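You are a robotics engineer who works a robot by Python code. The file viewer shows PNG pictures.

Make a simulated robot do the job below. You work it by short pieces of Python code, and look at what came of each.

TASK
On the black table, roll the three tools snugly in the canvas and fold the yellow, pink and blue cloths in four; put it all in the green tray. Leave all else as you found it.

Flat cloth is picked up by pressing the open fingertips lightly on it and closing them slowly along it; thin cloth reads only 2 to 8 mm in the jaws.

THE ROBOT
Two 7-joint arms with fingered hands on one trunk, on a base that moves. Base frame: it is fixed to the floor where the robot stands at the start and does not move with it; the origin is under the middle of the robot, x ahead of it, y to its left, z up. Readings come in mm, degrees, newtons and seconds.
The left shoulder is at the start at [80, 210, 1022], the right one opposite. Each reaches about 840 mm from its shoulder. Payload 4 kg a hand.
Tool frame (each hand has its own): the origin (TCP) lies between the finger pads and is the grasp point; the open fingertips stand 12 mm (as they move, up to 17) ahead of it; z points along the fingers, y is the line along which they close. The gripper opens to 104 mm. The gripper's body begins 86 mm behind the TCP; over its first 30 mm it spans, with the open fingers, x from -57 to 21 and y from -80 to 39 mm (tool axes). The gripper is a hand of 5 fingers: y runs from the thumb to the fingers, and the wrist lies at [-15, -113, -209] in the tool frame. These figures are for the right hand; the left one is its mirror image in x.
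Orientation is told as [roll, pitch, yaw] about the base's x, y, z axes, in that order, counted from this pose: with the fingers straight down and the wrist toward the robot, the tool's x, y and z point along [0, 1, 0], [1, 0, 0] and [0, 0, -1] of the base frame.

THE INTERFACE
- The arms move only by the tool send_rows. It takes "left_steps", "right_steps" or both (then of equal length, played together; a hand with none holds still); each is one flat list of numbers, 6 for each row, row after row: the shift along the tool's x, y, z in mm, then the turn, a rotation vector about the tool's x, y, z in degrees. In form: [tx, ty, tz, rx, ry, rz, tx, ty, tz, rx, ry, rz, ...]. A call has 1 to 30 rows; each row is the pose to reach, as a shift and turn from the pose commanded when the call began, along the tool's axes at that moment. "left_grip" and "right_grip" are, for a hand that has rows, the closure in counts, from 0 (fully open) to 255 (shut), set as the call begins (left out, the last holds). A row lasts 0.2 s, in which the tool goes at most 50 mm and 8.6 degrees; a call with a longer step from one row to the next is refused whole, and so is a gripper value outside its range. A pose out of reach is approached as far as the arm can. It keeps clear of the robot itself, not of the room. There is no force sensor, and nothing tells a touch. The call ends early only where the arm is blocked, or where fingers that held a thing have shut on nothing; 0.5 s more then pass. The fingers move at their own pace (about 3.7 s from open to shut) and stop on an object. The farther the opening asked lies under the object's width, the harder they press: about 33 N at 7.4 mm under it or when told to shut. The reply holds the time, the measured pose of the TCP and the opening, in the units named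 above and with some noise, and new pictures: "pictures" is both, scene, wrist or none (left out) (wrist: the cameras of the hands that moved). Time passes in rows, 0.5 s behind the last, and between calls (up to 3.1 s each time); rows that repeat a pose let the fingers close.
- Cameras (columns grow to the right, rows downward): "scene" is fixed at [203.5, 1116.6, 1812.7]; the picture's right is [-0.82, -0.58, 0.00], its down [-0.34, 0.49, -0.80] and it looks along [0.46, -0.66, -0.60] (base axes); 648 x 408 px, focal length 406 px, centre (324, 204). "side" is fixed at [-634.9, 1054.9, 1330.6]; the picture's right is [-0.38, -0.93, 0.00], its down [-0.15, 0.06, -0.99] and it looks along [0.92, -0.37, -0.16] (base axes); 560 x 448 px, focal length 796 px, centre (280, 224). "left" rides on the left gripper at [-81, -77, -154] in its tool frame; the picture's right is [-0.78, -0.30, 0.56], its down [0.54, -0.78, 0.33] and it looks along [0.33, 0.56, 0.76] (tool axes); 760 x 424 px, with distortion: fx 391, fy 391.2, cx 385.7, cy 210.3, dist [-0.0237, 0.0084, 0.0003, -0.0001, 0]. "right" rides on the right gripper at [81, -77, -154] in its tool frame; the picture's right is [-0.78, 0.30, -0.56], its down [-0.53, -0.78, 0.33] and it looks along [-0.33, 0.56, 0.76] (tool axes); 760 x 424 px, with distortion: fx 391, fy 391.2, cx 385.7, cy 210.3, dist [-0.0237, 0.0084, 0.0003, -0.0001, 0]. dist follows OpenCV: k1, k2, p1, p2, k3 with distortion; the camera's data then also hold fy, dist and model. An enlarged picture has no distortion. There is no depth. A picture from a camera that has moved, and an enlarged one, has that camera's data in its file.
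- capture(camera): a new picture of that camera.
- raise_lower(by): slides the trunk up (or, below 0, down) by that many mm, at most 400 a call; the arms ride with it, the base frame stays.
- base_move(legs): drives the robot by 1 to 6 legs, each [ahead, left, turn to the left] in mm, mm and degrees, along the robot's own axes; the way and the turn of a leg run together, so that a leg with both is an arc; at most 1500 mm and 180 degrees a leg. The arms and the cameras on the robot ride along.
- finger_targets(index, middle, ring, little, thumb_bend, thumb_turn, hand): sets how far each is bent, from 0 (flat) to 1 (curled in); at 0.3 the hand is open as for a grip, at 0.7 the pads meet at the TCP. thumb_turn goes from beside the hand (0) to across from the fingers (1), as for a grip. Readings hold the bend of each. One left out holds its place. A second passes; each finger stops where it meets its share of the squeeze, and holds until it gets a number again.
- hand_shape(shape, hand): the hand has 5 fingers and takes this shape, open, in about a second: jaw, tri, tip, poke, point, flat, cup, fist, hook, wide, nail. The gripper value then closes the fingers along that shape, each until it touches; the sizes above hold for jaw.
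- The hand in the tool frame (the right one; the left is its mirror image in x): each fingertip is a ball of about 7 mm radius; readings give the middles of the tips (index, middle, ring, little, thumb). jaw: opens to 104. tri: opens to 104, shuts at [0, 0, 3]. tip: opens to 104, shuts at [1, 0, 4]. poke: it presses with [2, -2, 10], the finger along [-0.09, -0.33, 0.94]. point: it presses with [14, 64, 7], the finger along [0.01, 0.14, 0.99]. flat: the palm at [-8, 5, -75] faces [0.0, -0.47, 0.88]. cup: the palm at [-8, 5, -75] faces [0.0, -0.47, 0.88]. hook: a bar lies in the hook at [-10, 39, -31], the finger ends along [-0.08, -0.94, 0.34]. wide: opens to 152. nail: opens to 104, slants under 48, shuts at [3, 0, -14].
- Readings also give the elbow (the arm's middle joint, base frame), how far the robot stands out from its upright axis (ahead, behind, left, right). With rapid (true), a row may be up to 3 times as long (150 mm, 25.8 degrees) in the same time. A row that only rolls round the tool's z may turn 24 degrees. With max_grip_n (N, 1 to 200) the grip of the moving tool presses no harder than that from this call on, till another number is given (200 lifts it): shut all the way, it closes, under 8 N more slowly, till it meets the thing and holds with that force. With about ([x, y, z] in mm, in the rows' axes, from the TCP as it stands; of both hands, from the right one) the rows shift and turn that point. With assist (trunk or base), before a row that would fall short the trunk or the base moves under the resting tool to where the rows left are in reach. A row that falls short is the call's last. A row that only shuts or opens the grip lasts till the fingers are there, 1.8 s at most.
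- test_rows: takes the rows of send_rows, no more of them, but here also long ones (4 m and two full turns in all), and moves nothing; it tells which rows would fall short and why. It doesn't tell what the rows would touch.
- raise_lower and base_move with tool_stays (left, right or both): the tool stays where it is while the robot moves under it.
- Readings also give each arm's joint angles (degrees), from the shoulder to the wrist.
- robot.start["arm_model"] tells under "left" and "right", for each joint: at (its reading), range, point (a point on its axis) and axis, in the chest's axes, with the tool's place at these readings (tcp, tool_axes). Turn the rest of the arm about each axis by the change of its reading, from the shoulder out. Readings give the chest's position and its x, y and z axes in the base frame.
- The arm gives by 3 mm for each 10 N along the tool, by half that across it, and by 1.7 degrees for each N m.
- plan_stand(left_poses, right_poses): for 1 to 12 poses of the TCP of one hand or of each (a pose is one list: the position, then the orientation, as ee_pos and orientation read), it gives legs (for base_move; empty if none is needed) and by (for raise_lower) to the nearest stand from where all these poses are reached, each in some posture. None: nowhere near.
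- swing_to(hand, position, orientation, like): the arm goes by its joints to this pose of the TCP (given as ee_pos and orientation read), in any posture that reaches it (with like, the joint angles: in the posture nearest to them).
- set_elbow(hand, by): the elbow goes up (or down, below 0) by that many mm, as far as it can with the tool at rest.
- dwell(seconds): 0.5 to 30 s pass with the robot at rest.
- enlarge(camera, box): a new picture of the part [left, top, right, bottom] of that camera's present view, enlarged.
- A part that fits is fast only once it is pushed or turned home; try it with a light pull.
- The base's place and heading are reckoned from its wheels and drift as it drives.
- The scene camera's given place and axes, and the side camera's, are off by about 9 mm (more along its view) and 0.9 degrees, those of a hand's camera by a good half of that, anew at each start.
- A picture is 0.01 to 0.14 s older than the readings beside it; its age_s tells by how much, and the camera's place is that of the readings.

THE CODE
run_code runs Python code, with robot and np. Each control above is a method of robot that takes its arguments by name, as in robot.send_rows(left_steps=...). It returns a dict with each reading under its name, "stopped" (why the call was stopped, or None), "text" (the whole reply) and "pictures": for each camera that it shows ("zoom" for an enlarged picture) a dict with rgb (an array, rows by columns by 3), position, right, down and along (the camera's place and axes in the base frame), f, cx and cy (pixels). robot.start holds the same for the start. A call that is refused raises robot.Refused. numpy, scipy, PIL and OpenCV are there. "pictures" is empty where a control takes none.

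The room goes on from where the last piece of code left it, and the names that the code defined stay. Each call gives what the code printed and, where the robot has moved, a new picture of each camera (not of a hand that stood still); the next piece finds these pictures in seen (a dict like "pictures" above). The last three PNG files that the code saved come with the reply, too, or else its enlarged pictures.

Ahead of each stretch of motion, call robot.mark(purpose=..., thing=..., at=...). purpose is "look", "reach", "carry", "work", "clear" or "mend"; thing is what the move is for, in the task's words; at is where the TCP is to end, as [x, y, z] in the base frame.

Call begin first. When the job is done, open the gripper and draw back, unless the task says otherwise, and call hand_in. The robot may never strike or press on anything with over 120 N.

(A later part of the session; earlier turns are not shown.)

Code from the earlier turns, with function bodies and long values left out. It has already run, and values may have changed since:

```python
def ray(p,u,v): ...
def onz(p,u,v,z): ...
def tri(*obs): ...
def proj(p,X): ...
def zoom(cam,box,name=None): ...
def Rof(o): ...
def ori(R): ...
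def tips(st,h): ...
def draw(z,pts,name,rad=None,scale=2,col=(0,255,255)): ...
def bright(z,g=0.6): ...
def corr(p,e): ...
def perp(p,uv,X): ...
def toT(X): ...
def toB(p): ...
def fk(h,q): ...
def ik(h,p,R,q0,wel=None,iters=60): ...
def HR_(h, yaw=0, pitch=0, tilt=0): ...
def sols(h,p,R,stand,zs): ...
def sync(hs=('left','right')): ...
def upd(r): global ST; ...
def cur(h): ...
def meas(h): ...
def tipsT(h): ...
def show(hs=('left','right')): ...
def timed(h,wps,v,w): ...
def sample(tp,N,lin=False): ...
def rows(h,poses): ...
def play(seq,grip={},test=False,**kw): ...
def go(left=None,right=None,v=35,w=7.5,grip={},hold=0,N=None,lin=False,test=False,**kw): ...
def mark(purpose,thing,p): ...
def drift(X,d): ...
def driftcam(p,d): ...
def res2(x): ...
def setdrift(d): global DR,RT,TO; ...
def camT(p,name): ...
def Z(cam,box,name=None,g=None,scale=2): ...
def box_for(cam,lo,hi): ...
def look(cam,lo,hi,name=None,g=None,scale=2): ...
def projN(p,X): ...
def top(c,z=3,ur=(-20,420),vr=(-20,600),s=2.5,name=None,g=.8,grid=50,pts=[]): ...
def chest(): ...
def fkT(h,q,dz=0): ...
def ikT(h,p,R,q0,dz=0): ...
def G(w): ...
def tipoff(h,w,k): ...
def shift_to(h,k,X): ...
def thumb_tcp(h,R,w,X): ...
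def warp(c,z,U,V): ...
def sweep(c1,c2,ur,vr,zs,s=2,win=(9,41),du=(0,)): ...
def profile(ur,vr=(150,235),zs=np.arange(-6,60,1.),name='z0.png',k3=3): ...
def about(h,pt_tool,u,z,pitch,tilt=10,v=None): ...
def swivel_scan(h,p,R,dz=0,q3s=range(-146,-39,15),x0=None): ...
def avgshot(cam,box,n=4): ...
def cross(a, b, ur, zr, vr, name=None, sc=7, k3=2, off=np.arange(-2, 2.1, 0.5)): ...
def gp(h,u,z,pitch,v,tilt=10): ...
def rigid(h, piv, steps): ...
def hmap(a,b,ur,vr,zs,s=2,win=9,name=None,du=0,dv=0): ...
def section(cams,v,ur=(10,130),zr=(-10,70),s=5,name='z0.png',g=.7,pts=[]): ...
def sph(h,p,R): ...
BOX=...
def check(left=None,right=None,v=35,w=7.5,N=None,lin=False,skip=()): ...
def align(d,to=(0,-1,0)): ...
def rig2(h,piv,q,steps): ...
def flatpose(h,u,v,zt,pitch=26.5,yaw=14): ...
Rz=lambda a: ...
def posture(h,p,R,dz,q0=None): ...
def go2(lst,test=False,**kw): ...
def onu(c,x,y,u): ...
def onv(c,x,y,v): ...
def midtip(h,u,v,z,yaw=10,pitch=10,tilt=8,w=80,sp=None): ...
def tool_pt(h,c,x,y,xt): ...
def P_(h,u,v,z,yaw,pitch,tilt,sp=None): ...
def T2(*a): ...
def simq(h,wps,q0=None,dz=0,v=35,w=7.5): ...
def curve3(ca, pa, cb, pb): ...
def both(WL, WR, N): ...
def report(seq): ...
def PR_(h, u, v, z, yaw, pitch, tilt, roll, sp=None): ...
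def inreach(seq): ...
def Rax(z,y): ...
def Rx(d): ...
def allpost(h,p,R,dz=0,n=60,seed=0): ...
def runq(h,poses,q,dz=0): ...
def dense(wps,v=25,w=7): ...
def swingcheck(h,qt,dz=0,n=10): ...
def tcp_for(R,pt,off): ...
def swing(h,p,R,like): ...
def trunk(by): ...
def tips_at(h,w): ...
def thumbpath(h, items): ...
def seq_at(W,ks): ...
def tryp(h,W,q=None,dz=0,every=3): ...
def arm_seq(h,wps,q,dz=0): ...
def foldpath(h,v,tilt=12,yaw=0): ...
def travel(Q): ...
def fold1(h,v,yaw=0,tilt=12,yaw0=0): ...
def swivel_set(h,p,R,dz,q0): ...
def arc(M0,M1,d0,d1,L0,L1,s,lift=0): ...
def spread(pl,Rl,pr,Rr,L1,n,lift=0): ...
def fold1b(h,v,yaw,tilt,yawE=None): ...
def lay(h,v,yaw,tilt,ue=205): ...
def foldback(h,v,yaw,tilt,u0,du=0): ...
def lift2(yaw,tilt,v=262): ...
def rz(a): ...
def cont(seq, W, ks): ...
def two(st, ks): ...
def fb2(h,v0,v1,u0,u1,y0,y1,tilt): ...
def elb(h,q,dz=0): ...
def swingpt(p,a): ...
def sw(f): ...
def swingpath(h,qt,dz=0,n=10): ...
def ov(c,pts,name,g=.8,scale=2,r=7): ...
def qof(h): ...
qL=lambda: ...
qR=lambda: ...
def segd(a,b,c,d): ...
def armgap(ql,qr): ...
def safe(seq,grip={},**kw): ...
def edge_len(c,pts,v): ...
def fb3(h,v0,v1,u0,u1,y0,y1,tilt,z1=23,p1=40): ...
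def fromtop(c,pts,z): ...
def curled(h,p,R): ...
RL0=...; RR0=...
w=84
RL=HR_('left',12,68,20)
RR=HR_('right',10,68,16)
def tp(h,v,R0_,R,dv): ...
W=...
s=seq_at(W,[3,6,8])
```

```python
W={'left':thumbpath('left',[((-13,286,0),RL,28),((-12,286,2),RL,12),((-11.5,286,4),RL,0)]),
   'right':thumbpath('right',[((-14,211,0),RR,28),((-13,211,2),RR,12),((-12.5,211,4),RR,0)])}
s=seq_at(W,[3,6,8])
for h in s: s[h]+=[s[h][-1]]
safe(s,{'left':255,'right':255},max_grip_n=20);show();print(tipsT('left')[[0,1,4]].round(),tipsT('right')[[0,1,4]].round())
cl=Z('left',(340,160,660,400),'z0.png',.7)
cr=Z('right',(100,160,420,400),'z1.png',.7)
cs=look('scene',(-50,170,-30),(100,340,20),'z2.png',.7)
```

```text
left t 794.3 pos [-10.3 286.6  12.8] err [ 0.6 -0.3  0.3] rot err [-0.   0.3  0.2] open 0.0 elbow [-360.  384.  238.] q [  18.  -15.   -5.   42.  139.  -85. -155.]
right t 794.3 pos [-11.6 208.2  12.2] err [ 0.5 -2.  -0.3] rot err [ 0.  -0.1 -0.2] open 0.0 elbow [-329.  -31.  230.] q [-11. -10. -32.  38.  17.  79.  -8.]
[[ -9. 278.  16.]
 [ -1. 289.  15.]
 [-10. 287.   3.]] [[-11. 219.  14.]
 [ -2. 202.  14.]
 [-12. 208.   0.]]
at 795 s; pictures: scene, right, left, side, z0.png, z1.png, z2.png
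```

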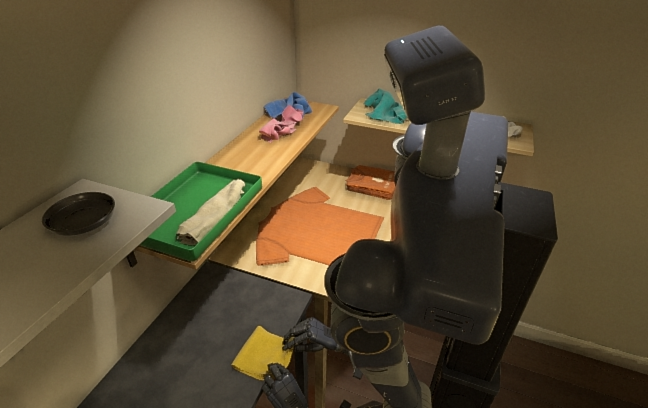

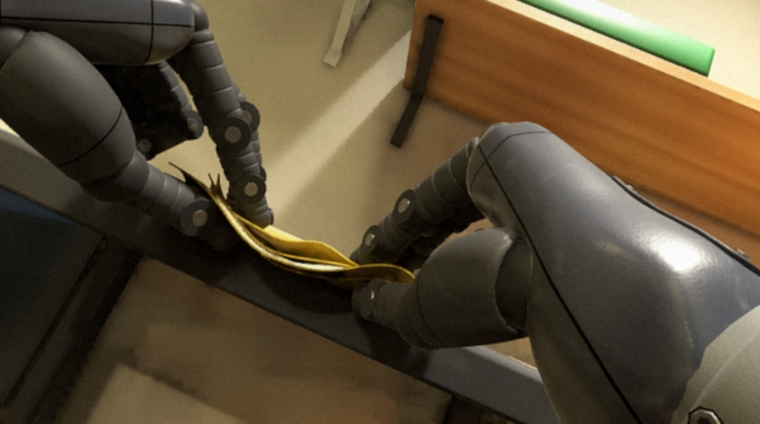

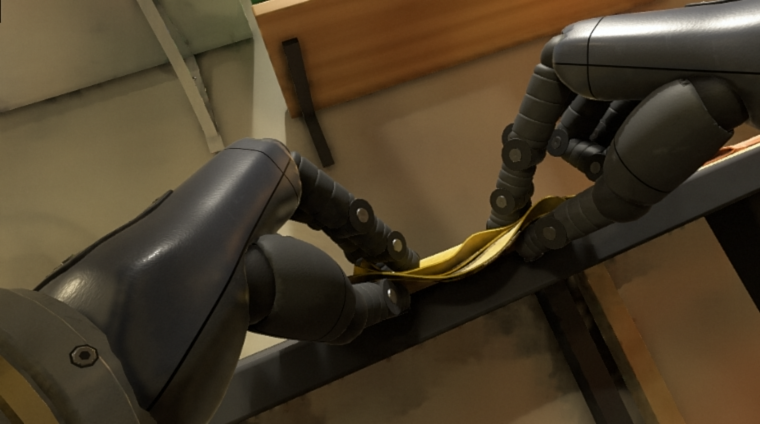

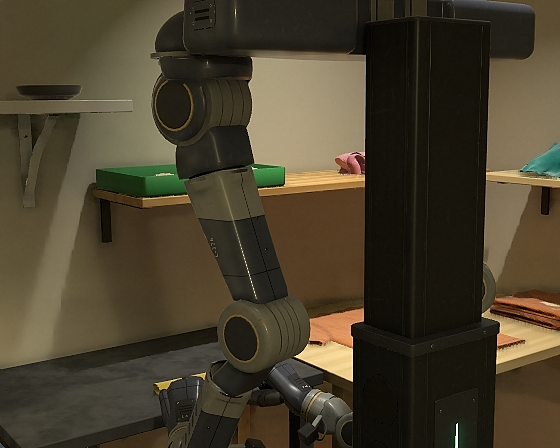

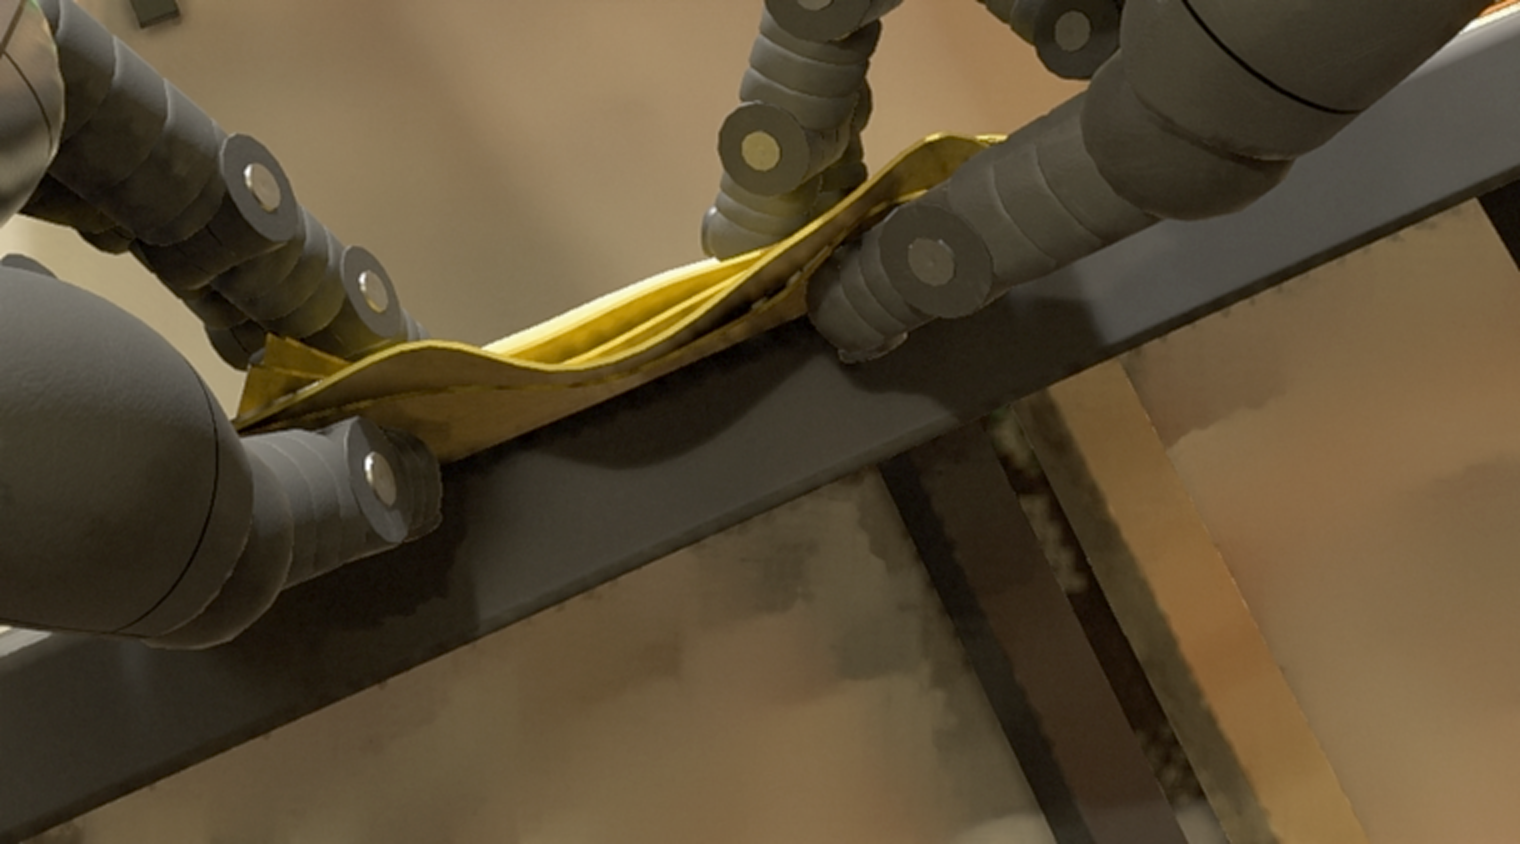

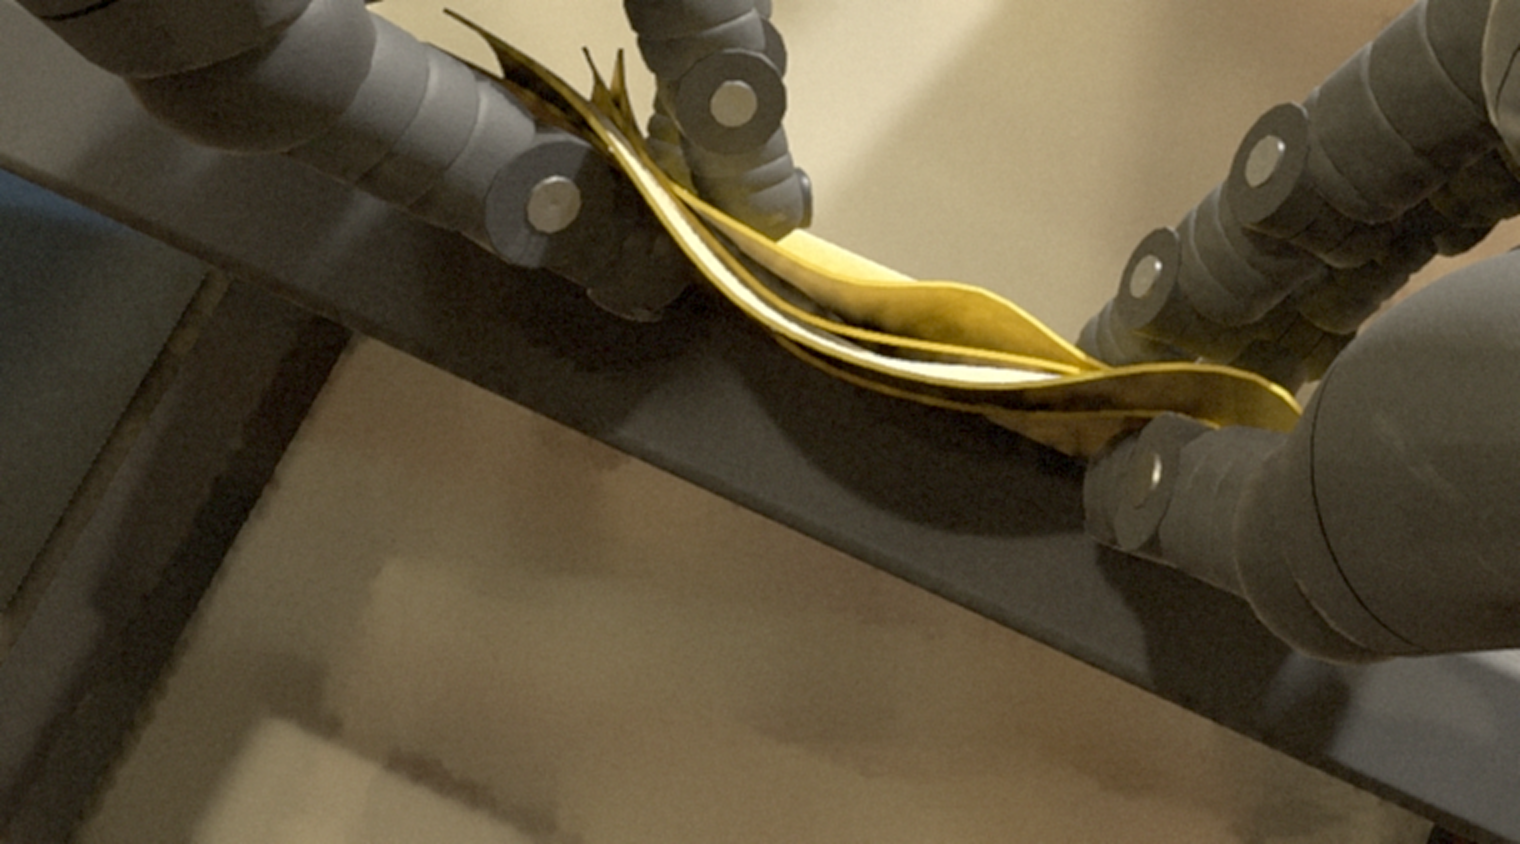

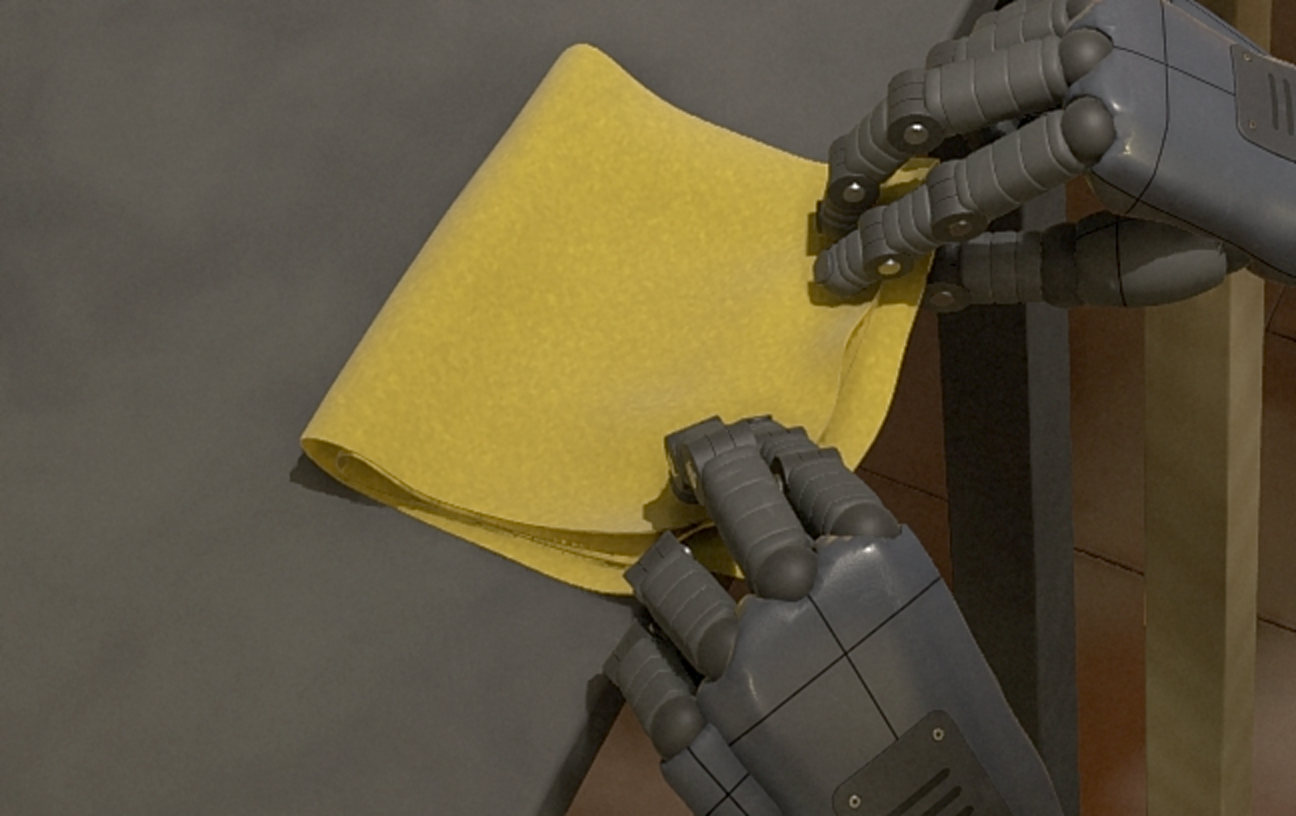

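```python
def pair(u,vc,z,pit,L,R,span=76): return (P_('left',u,vc+span/2,z,L[0],pit,L[1]),P_('right',u,vc-span/2,z,R[0],pit,R[1]))
def seqfrom(start,st,ks):
    s0={h:[start[i]] for i,h in enumerate(('left','right'))}
    o=cont(s0,{'left':[a for a,b in st],'right':[b for a,b in st]},ks);return {h:o[h][1:] for h in o}
def up(x,dz): return tuple((p+[0,0,dz],R) for p,R in x)
def simarm(s,q,dz):
    out={}
    for h in s:
        m=runq(h,s[h],q[h],dz);out[h]=m[4][-1];print('  ',h,m[:4],m[4][-1].round(),elb(h,m[4][-1]).round()+[0,0,dz])
    return out
print(BOX)
for Lo,Ro in [((12,34),(18,28)),((10,30),(14,24)),((14,38),(20,30))]:
    st1=[pair(0,247,70,56,(12,(20+Lo[1])/2),((10+Ro[0])/2,(16+Ro[1])/2)),pair(15,243,140,42,Lo,Ro),pair(35,235,215,30,Lo,Ro)]
    s1=two(st1,[4,8,12]);print(Lo,Ro,inreach(s1));report(s1)
    q=simarm(s1,{'left':qL(),'right':qR()},0)
    st2=[pair(65,190,410,28,Lo,(Ro[0]-4,Ro[1])),pair(110,130,512,28,(12,28),(10,22)),pair(240,80,522,24,(12,24),(10,18)),pair(345,62,500,20,(12,22),(10,16)),pair(356,62,468,20,(12,22),(10,16))]
    s2=seqfrom(up(st1[-1],80),st2,[5,10,15,19,22]);report(s2);q=simarm(s2,q,80)
    st3=[pair(325,62,460,28,(12,22),(10,16)),pair(290,62,435,36,(12,22),(10,16)),pair(264,62,398,42,(12,22),(10,16))]
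    s3=seqfrom(st2[-1],st3,[3,6,10]);report(s3);q=simarm(s3,q,80)
```

```text
{'shelf': ((159, -665, 330), (400, 295, 349)), 'tray': ((159, -29, 349), (380, 292, 388)), 'wall': ((400, -900, -800), (500, 900, 1500)), 'upper': ((163, 308, 510), (400, 900, 528)), 'table': ((0, -600, -26), (400, 590, -1)), 'cab': ((0, 590, -800), (400, 1000, 60)), 'shelf2': ((-500, -770, 330), (102, -558, 349))}
(12, 34) (18, 28) True
rows 12 span 76 76 {'hands': (52, 11, (12, 12)), 'ltable': (34, 0, 8), 'rtable': (38, 0, 8)}
   left (23, np.float64(0.0), 120, 13) [ -9. -25.  12. 119.  68. -46. -38.] [-413.  429.  260.]
   right (26, np.float64(0.0), 204, 10) [-77. -34.  38. 120.  11. -20.  36.] [-316. -182.  283.]
rows 22 span 76 76 {'hands': (26, 18, (0, 0)), 'lwall': (5, 21, 9), 'rwall': (7, 21, 9)}
   left (15, np.float64(0.0), 166, 9) [-20.  62.  -3.  56.  13. -58.  14.] [-26. 326. 446.]
   right (2, np.float64(138.8), 354, 13) [-105.  -64.   94.  100.   66.  -20.   18.] [-211. -273.  469.]
rows 10 span 76 76 {'hands': (29, 0, (0, 0)), 'lwall': (17, 0, 9), 'rwall': (19, 0, 9), 'lupper': (38, 4, 3), 'ltray': (-7, 9, 11), 'rtray': (-6, 9, 11), 'lshelf': (32, 9, 11), 'rshelf': (33, 9, 11)}
   left (57, np.float64(0.0), 326, 5) [-24.  27.  -6.  86.   3. -31.  16.] [-156.  367.  327.]
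   right (2, np.float64(125.9), 434, 4) [-105.  -48.   90.  101.   44.  -14.   16.] [-224. -227.  401.]
(10, 30) (14, 24) True
rows 12 span 76 76 {'hands': (51, 0, (0, 0)), 'ltable': (35, 0, 8), 'rtable': (39, 0, 8)}
   left (22, np.float64(0.0), 115, 16) [ -5. -28.   5. 122.  59. -40. -34.] [-425.  423.  267.]
   right (24, np.float64(0.0), 202, 10) [-38. -25.   9. 122.  12. -27.  14.] [-380.  -96.  259.]
rows 22 span 76 76 {'hands': (26, 18, (0, 0)), 'lwall': (5, 21, 9), 'rwall': (7, 21, 9)}
   left (13, np.float64(0.0), 155, 9) [-17.  63. -10.  56.  16. -58.  18.] [-20. 341. 448.]
   right (9, np.float64(0.0), 225, 10) [ -3.  58.  21.  71.  17. -79. -19.] [-20.  14. 428.]
rows 10 span 76 76 {'hands': (29, 0, (0, 0)), 'lwall': (17, 0, 9), 'rwall': (19, 0, 9), 'lupper': (38, 4, 3), 'ltray': (-7, 9, 11), 'rtray': (-6, 9, 11), 'lshelf': (32, 9, 11), 'rshelf': (33, 9, 11)}
   left (58, np.float64(0.0), 335, 5) [-19.  28. -13.  86.   2. -31.  20.] [-150.  378.  328.]
   right (36, np.float64(0.0), 315, 4) [-10.  21.  29.  98.  45. -57. -37.] [-175.   19.  317.]
(14, 38) (20, 30) True
rows 12 span 76 76 {'hands': (52, 11, (12, 12)), 'ltable': (34, 0, 8), 'rtable': (38, 0, 8)}
   left (23, np.float64(0.0), 125, 11) [ -9. -22.  15. 116.  75. -53. -40.] [-399.  427.  253.]
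   right (18, np.float64(0.0), 205, 11) [-88. -41.  45. 119.   6. -16.  49.] [-282. -215.  305.]
rows 22 span 76 76 {'hands': (26, 18, (0, 0)), 'lwall': (5, 21, 9), 'rwall': (7, 21, 9)}
   left (16, np.float64(0.0), 171, 9) [-22.  62.  -0.  56.  11. -59.  13.] [-29. 319. 446.]
   right (2, np.float64(138.8), 404, 10) [-105.  -64.   94.  100.   66.  -20.   18.] [-211. -273.  469.]
rows 10 span 76 76 {'hands': (29, 0, (0, 0)), 'lwall': (17, 0, 9), 'rwall': (19, 0, 9), 'lupper': (38, 4, 3), 'ltray': (-7, 9, 11), 'rtray': (-6, 9, 11), 'lshelf': (32, 9, 11), 'rshelf': (33, 9, 11)}
   left (57, np.float64(0.0), 322, 5) [-26.  27.  -2.  86.   4. -31.  14.] [-159.  361.  327.]
   right (2, np.float64(125.9), 434, 4) [-105.  -48.   90.  101.   44.  -14.   16.] [-224. -227.  401.]
at 795 s; pictures: scene, side
```

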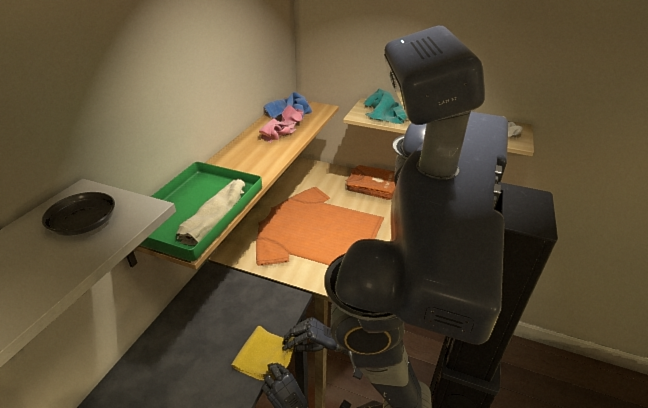

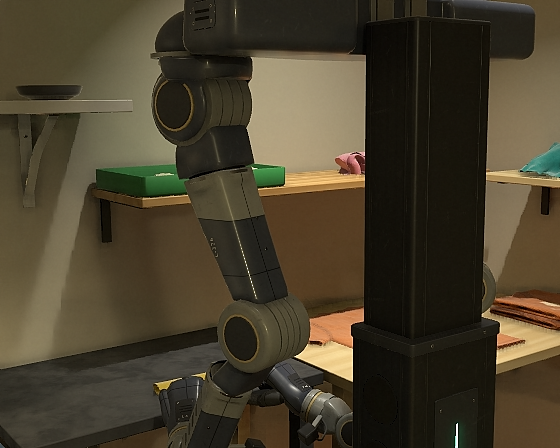

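```python
Lo,Ro=(10,30),(13,23)
st1=[pair(0,248,70,56,(12,25),(12,20)),pair(15,243,140,42,Lo,Ro),pair(35,235,215,30,Lo,Ro)]
s1=two(st1,[4,8,12]);q=simarm(s1,{'left':qL(),'right':qR()},0)
mark('carry','yellow cloth to the green tray',(264,62,398))
safe(s1);trunk(80);show()
cl=Z('left',(300,160,700,424),'z0.png',.8)
cd=look('side',(0,150,160),(80,330,330),'z1.png',.7)
cs=look('scene',(150,-40,349),(400,300,391));top(cs,375,(140,410),(-60,320),3,'z2.png',grid=20)
```

```text
left (22, np.float64(0.0), 115, 16) [ -5. -28.   5. 122.  59. -40. -34.] [-425.  423.  267.]
   right (24, np.float64(0.0), 202, 10) [-28. -25.   1. 123.  10. -28.  11.] [-391.  -76.  258.]
left t 799.8 pos [ 36.3 272.5 294.1] err [ 1.3 -0.5 -0.9] rot err [ 0.1 -0.1  0.2] open 0.0 elbow [-423.  456.  349.] q [-17. -29.  12. 122.  58. -35. -29.]
right t 799.8 pos [ 35.7 195.1 293.1] err [ 0.7 -1.9 -1.9] rot err [-0.   0.  -0.1] open 0.0 elbow [-390.  -83.  340.] q [-31. -26.   3. 123.   9. -27.  13.]
at 800 s; pictures: scene, right, left, side, z0.png, z1.png, z2.png
```

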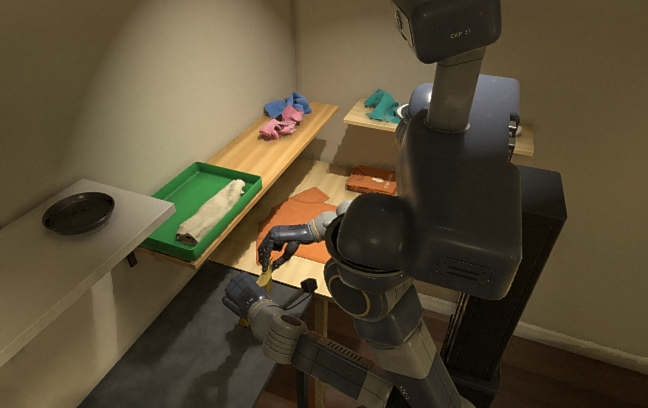

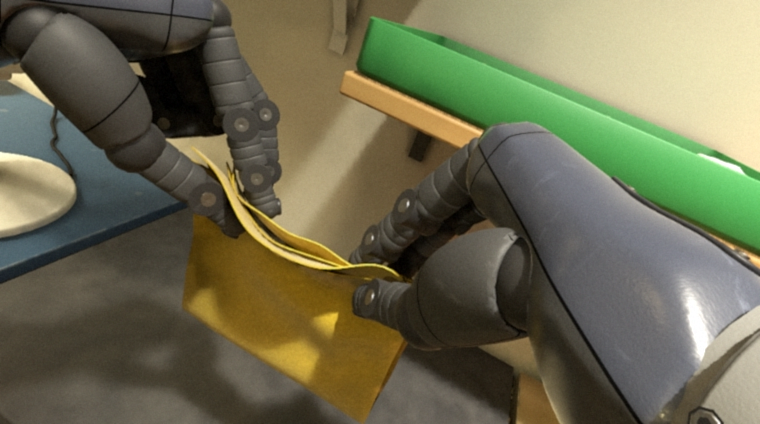

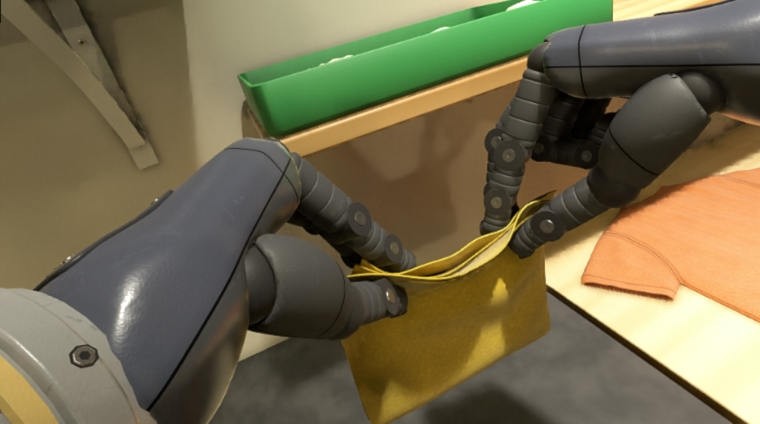

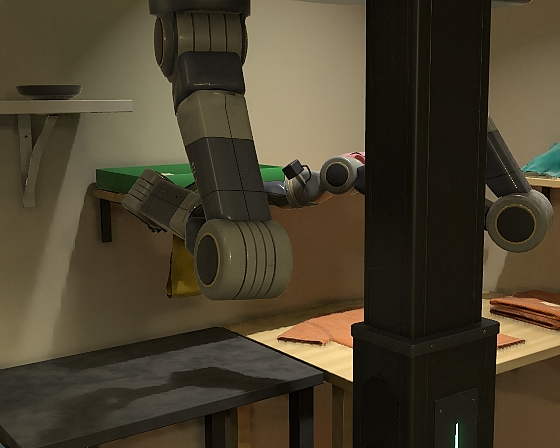

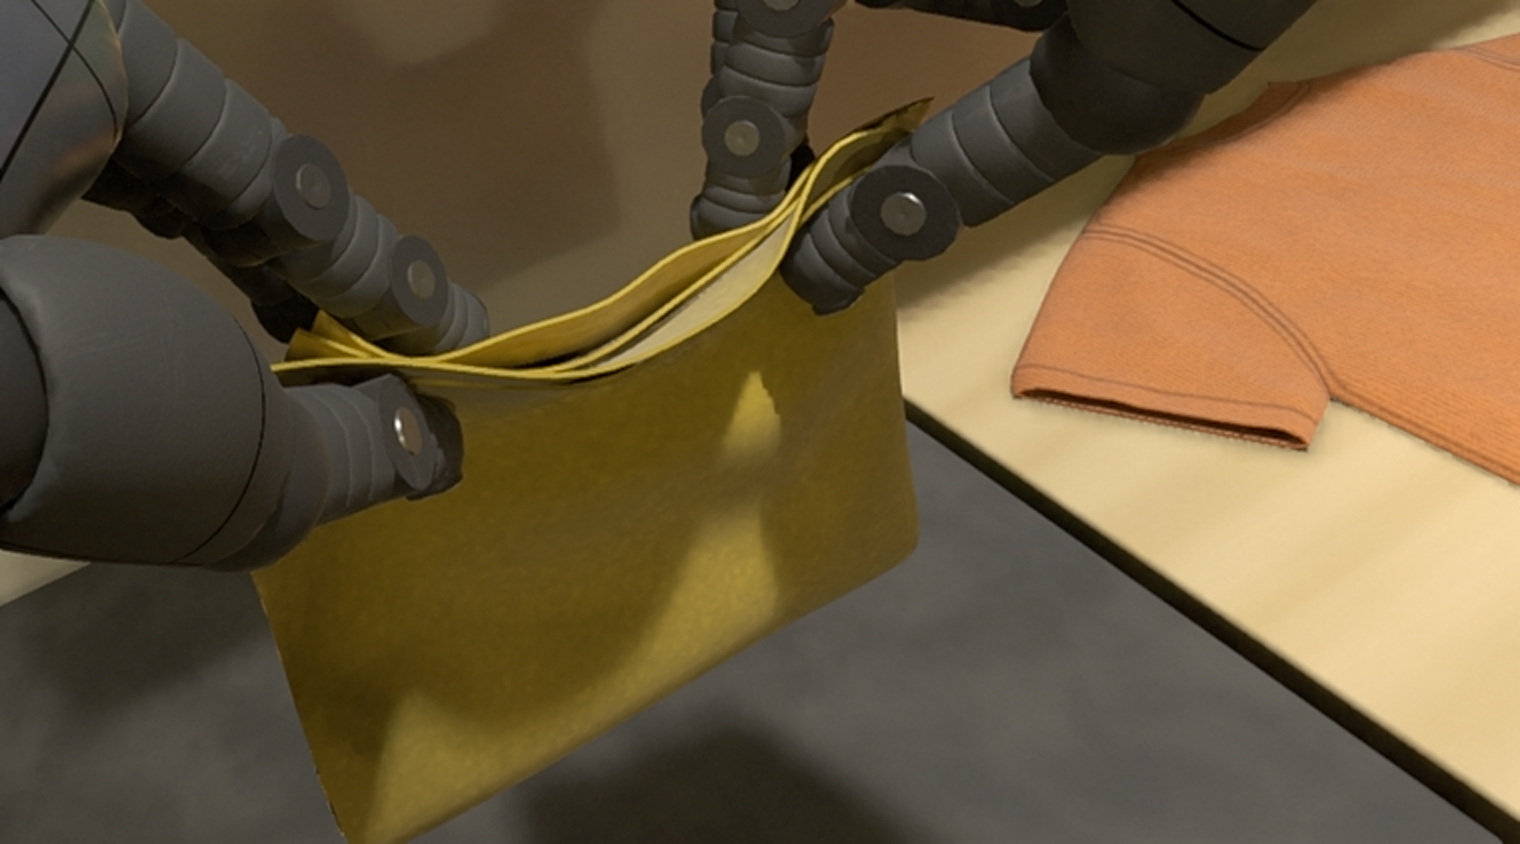

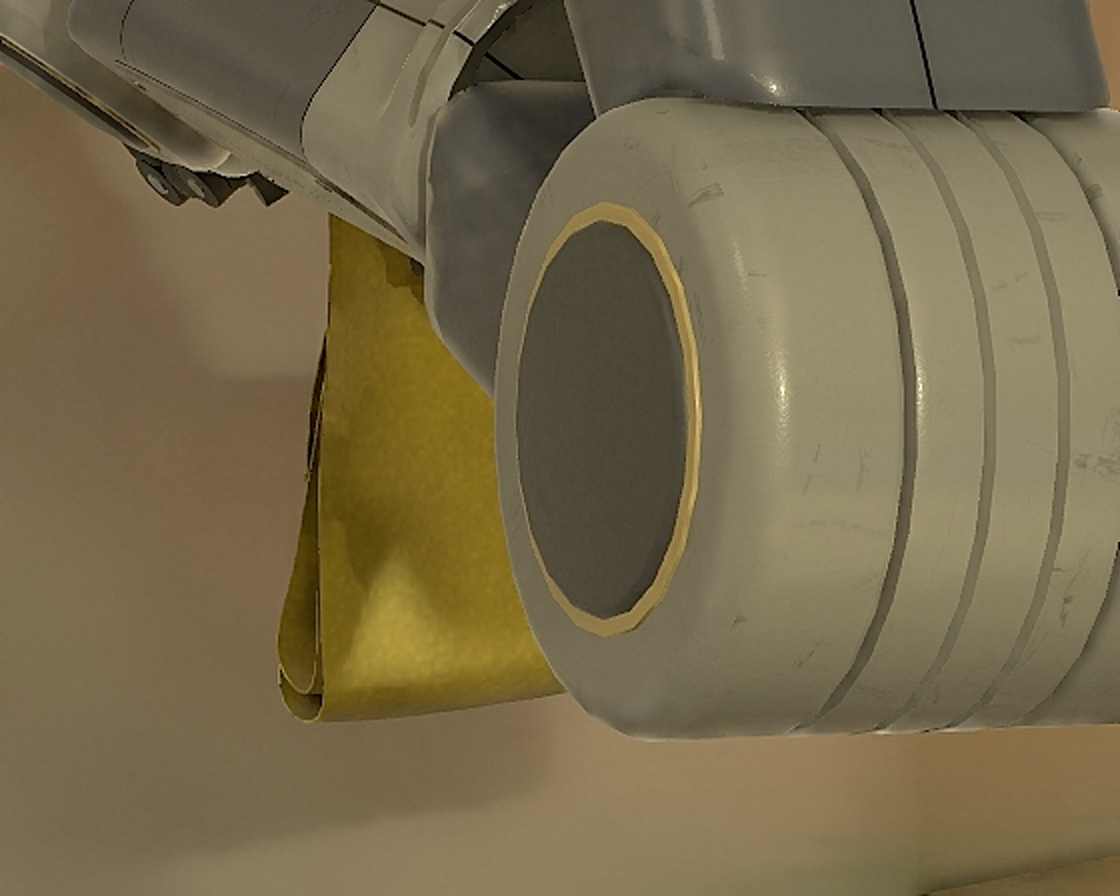

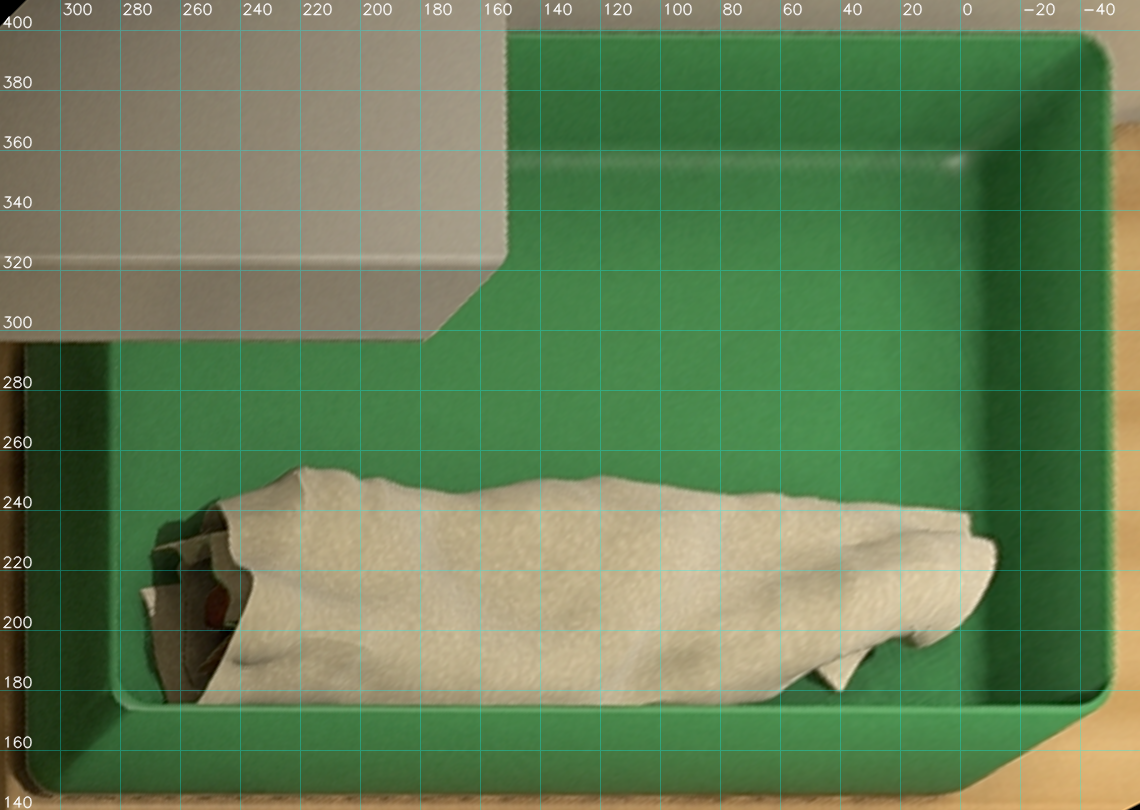

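```python
clf=Z('left',(300,160,700,424));crf=Z('right',(100,160,500,424),'z0.png',.8);clf=Z('left',(260,160,660,424),'z1.png',.8)
cs=look('scene',(150,-40,349),(400,300,391));top(cs,354.5,(140,410),(-60,320),3,'z2.png',grid=20)
```

```text
at 800 s; pictures: z0.png, z1.png, z2.png
```

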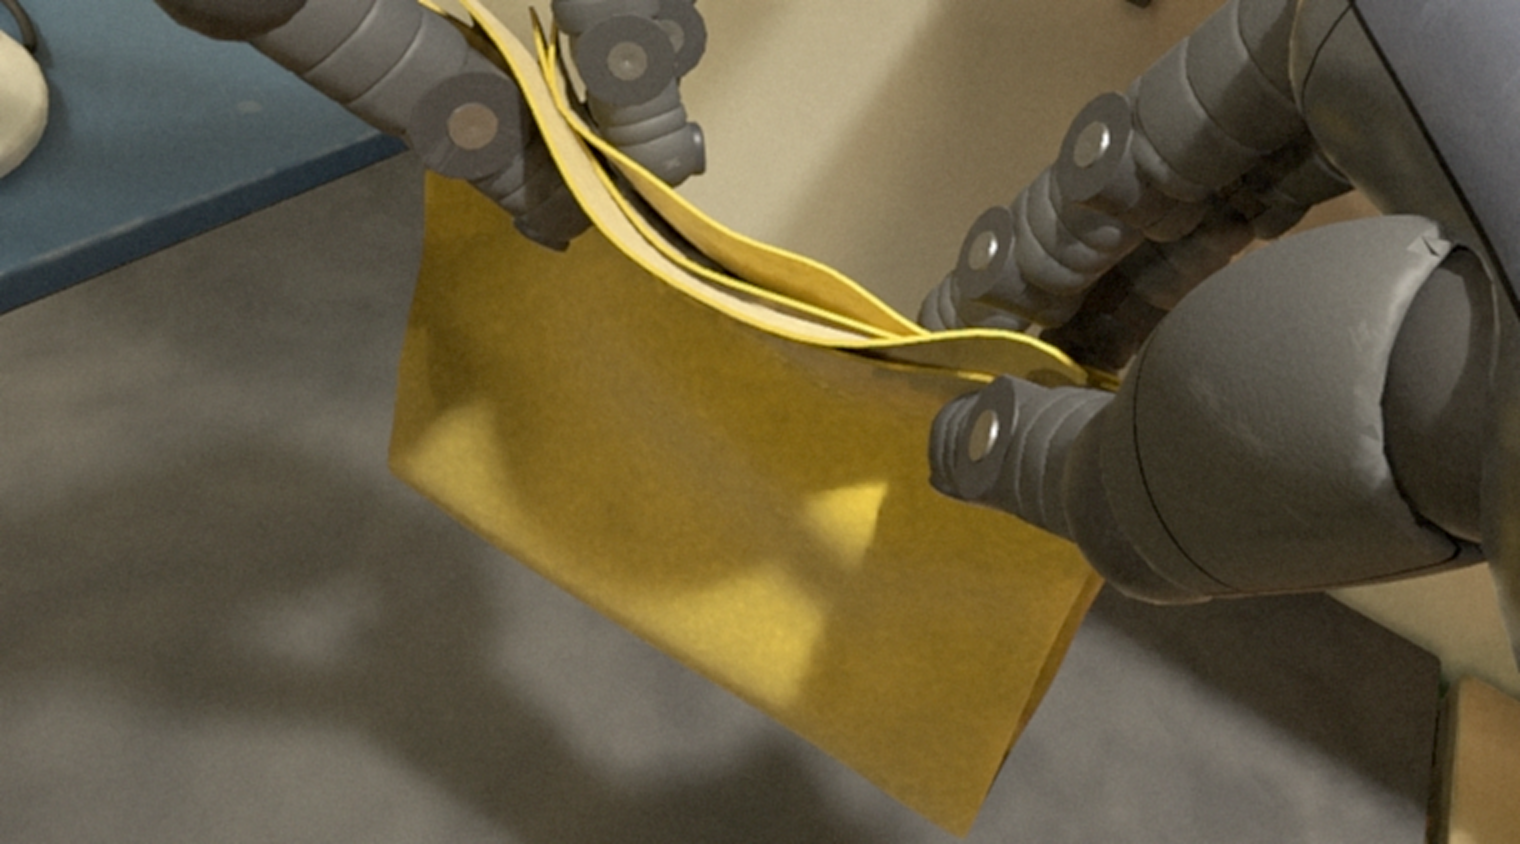

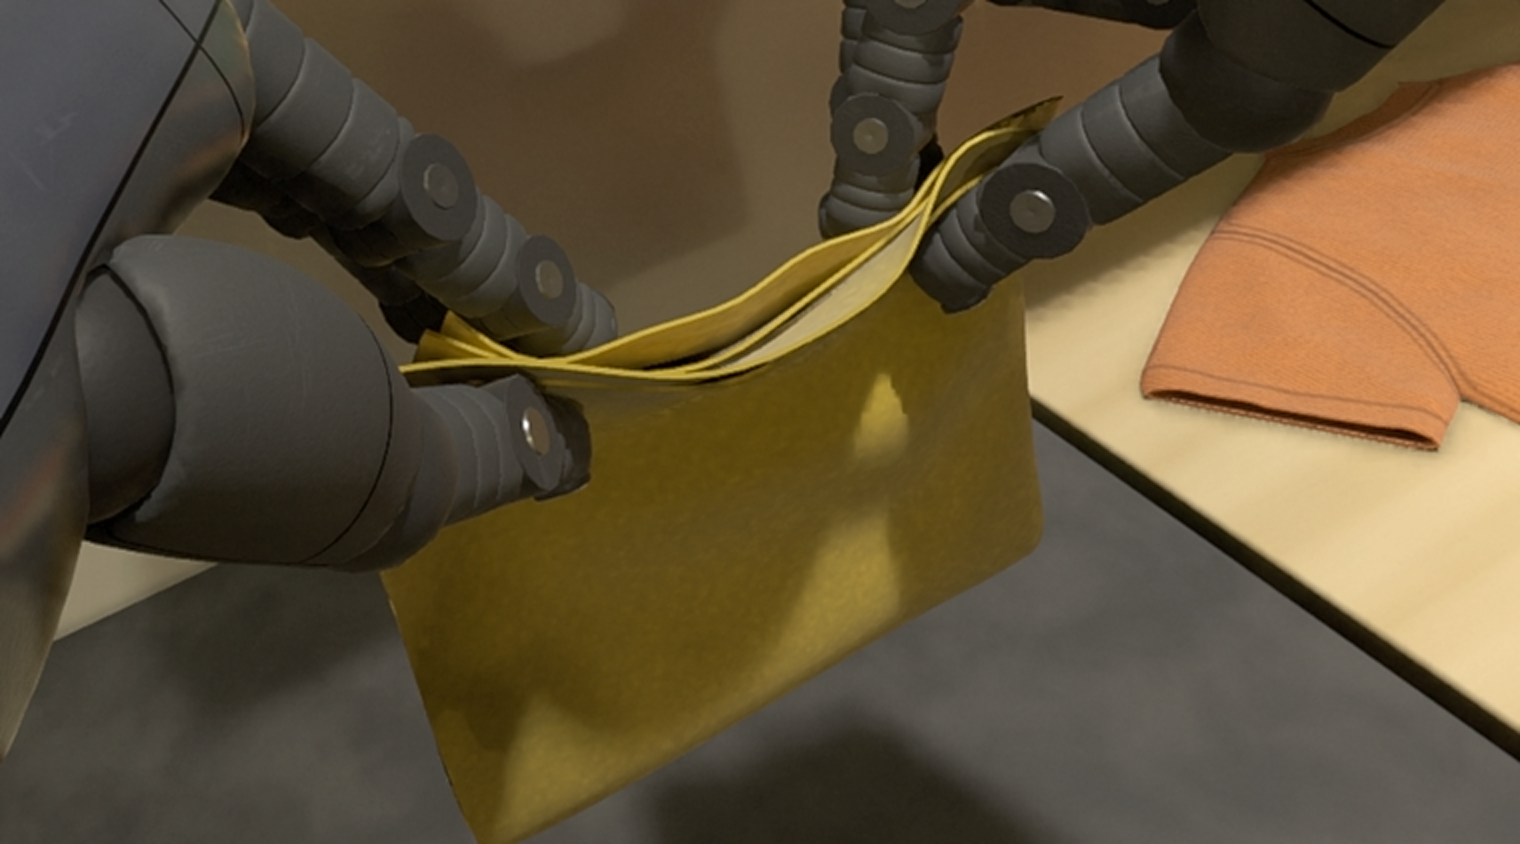

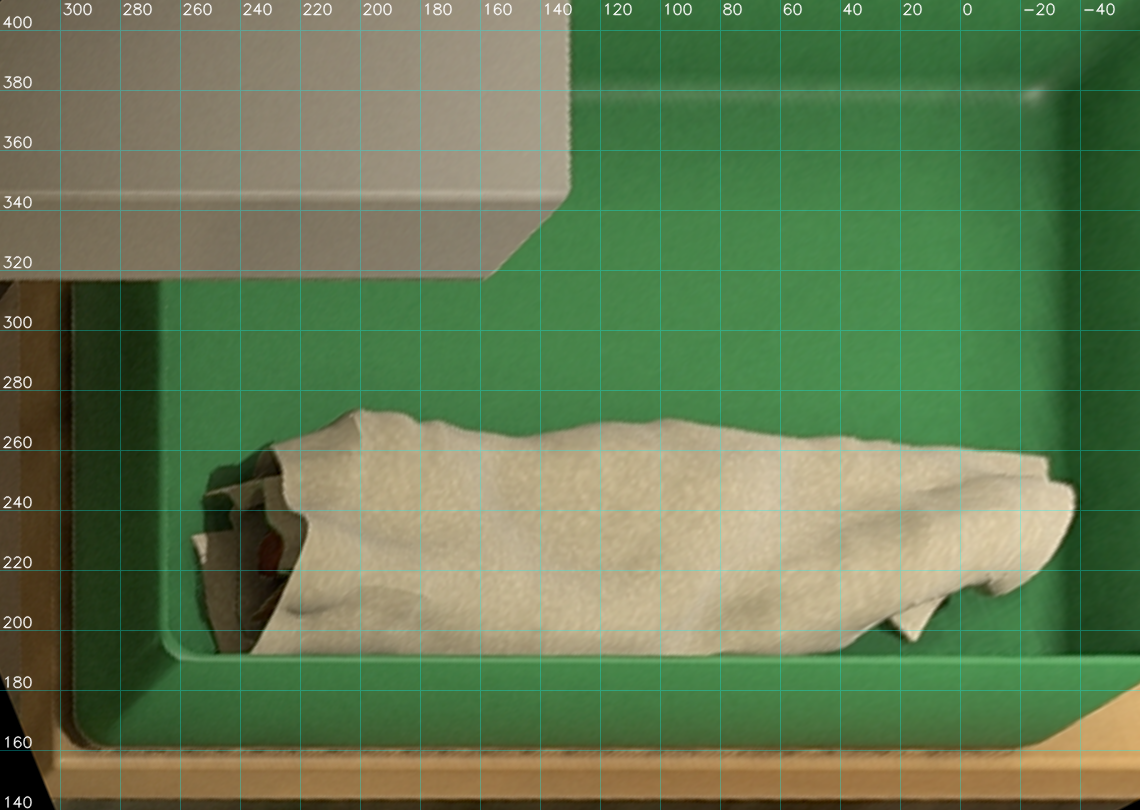

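```python
bl,e=T2((crf,390,467),(cd,320,720));br,e2=T2((crf,965,835),(clf,1040,545));print(bl,e,br,e2)
mid=(meas('left')[0]+meas('right')[0])/2;print(bl-mid,br-mid,onv(cd,280/2,680/2,bl[1])-mid)
```

```text
[ 40.2 307.  188.9] [2.7, 2.7] [ 43.1 169.5 189.6] [0.7, 0.7]
[   4.2   73.2 -104.7] [   7.1  -64.3 -104. ] [  18.7   73.2 -100.4]
at 800 s; pictures: none, as the robot has not moved
```

```python
LT,RT_=(12,23),(11,17)
vc=45
st2=[pair(65,190,412,29,Lo,(11,23)),pair(108,125,514,29,(12,28),(10,22)),pair(240,70,524,29,LT,RT_),pair(338,vc,503,30,LT,RT_),pair(352,vc,466,30,LT,RT_),
     pair(324,vc,453,35,LT,RT_),pair(291,vc,428,41,LT,RT_),pair(268,vc,393,46,LT,RT_)]
s=two(st2,[5,10,15,19,22,25,27,30]);report(s);q=simarm(s,{'left':qL(),'right':qR()},0);print(inreach(s))
print([np.round(a[0]) for a in s['right'][15:]])
```

```text
rows 30 span 76 76 {'hands': (42, 14, (0, 0)), 'lwall': (16, 21, 8), 'rwall': (19, 21, 9), 'lupper': (44, 24, 3), 'ltray': (-14, 29, 11), 'rtray': (-14, 29, 11), 'lshelf': (24, 29, 11), 'rshelf': (25, 29, 11)}
   left (13, np.float64(0.0), 180, 8) [-27.  27.  -4.  82.   2. -23.  16.] [-161.  361.  326.]
   right (8, np.float64(0.0), 219, 10) [ -5.  21.  28.  94.  56. -56. -46.] [-176.   10.  315.]
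True
[array([268.,  24., 522.]), array([298.,  16., 517.]), array([323.,   9., 511.]), array([338.,   7., 503.]), array([345.,   7., 491.]), array([350.,   7., 477.]), array([352.,   7., 466.]), array([347.,   7., 461.]), array([337.,   7., 458.]), array([324.,   7., 453.]), array([307.,   7., 442.]), array([291.,   7., 428.]), array([281.,   7., 416.]), array([273.,   7., 404.]), array([268.,   7., 393.])]
at 800 s; pictures: scene, side
```

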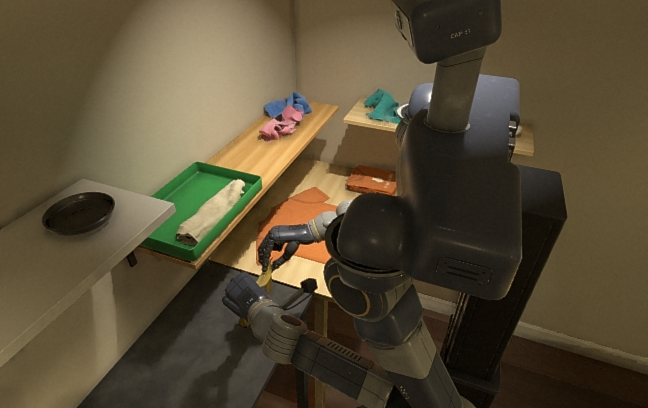

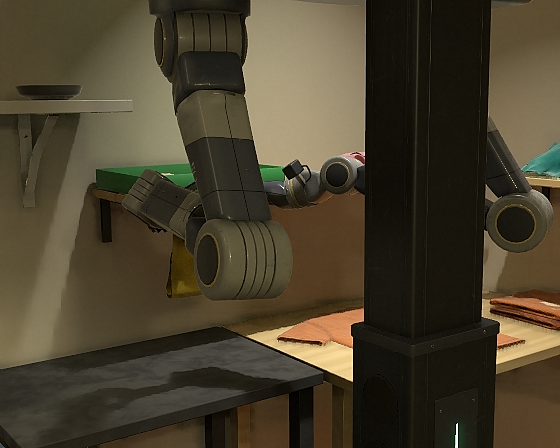

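```python
mark('carry','yellow cloth to the green tray',(268,45,393));safe(s);show()
cs=look('scene',(200,-40,349),(400,160,400),'z0.png',.8)
cl=Z('left',(300,100,700,400),'z1.png',.8);cr=Z('right',(60,100,460,400),'z2.png',.8)
```

```text
left t 806.5 pos [270.   81.3 393.2] err [ 2.  -1.7  0.2] rot err [-0.1  0.1  0.1] open 0.0 elbow [-159.  363.  326.] q [-26.  27.  -5.  82.   0. -24.  18.]
right t 806.5 pos [269.1   3.5 393. ] err [ 1.1 -3.5  0. ] rot err [ 0.1 -0.2  0.3] open 0.0 elbow [-172.   16.  316.] q [ -7.  21.  32.  94.  56. -58. -48.]
at 807 s; pictures: scene, right, left, side, z0.png, z1.png, z2.png
```

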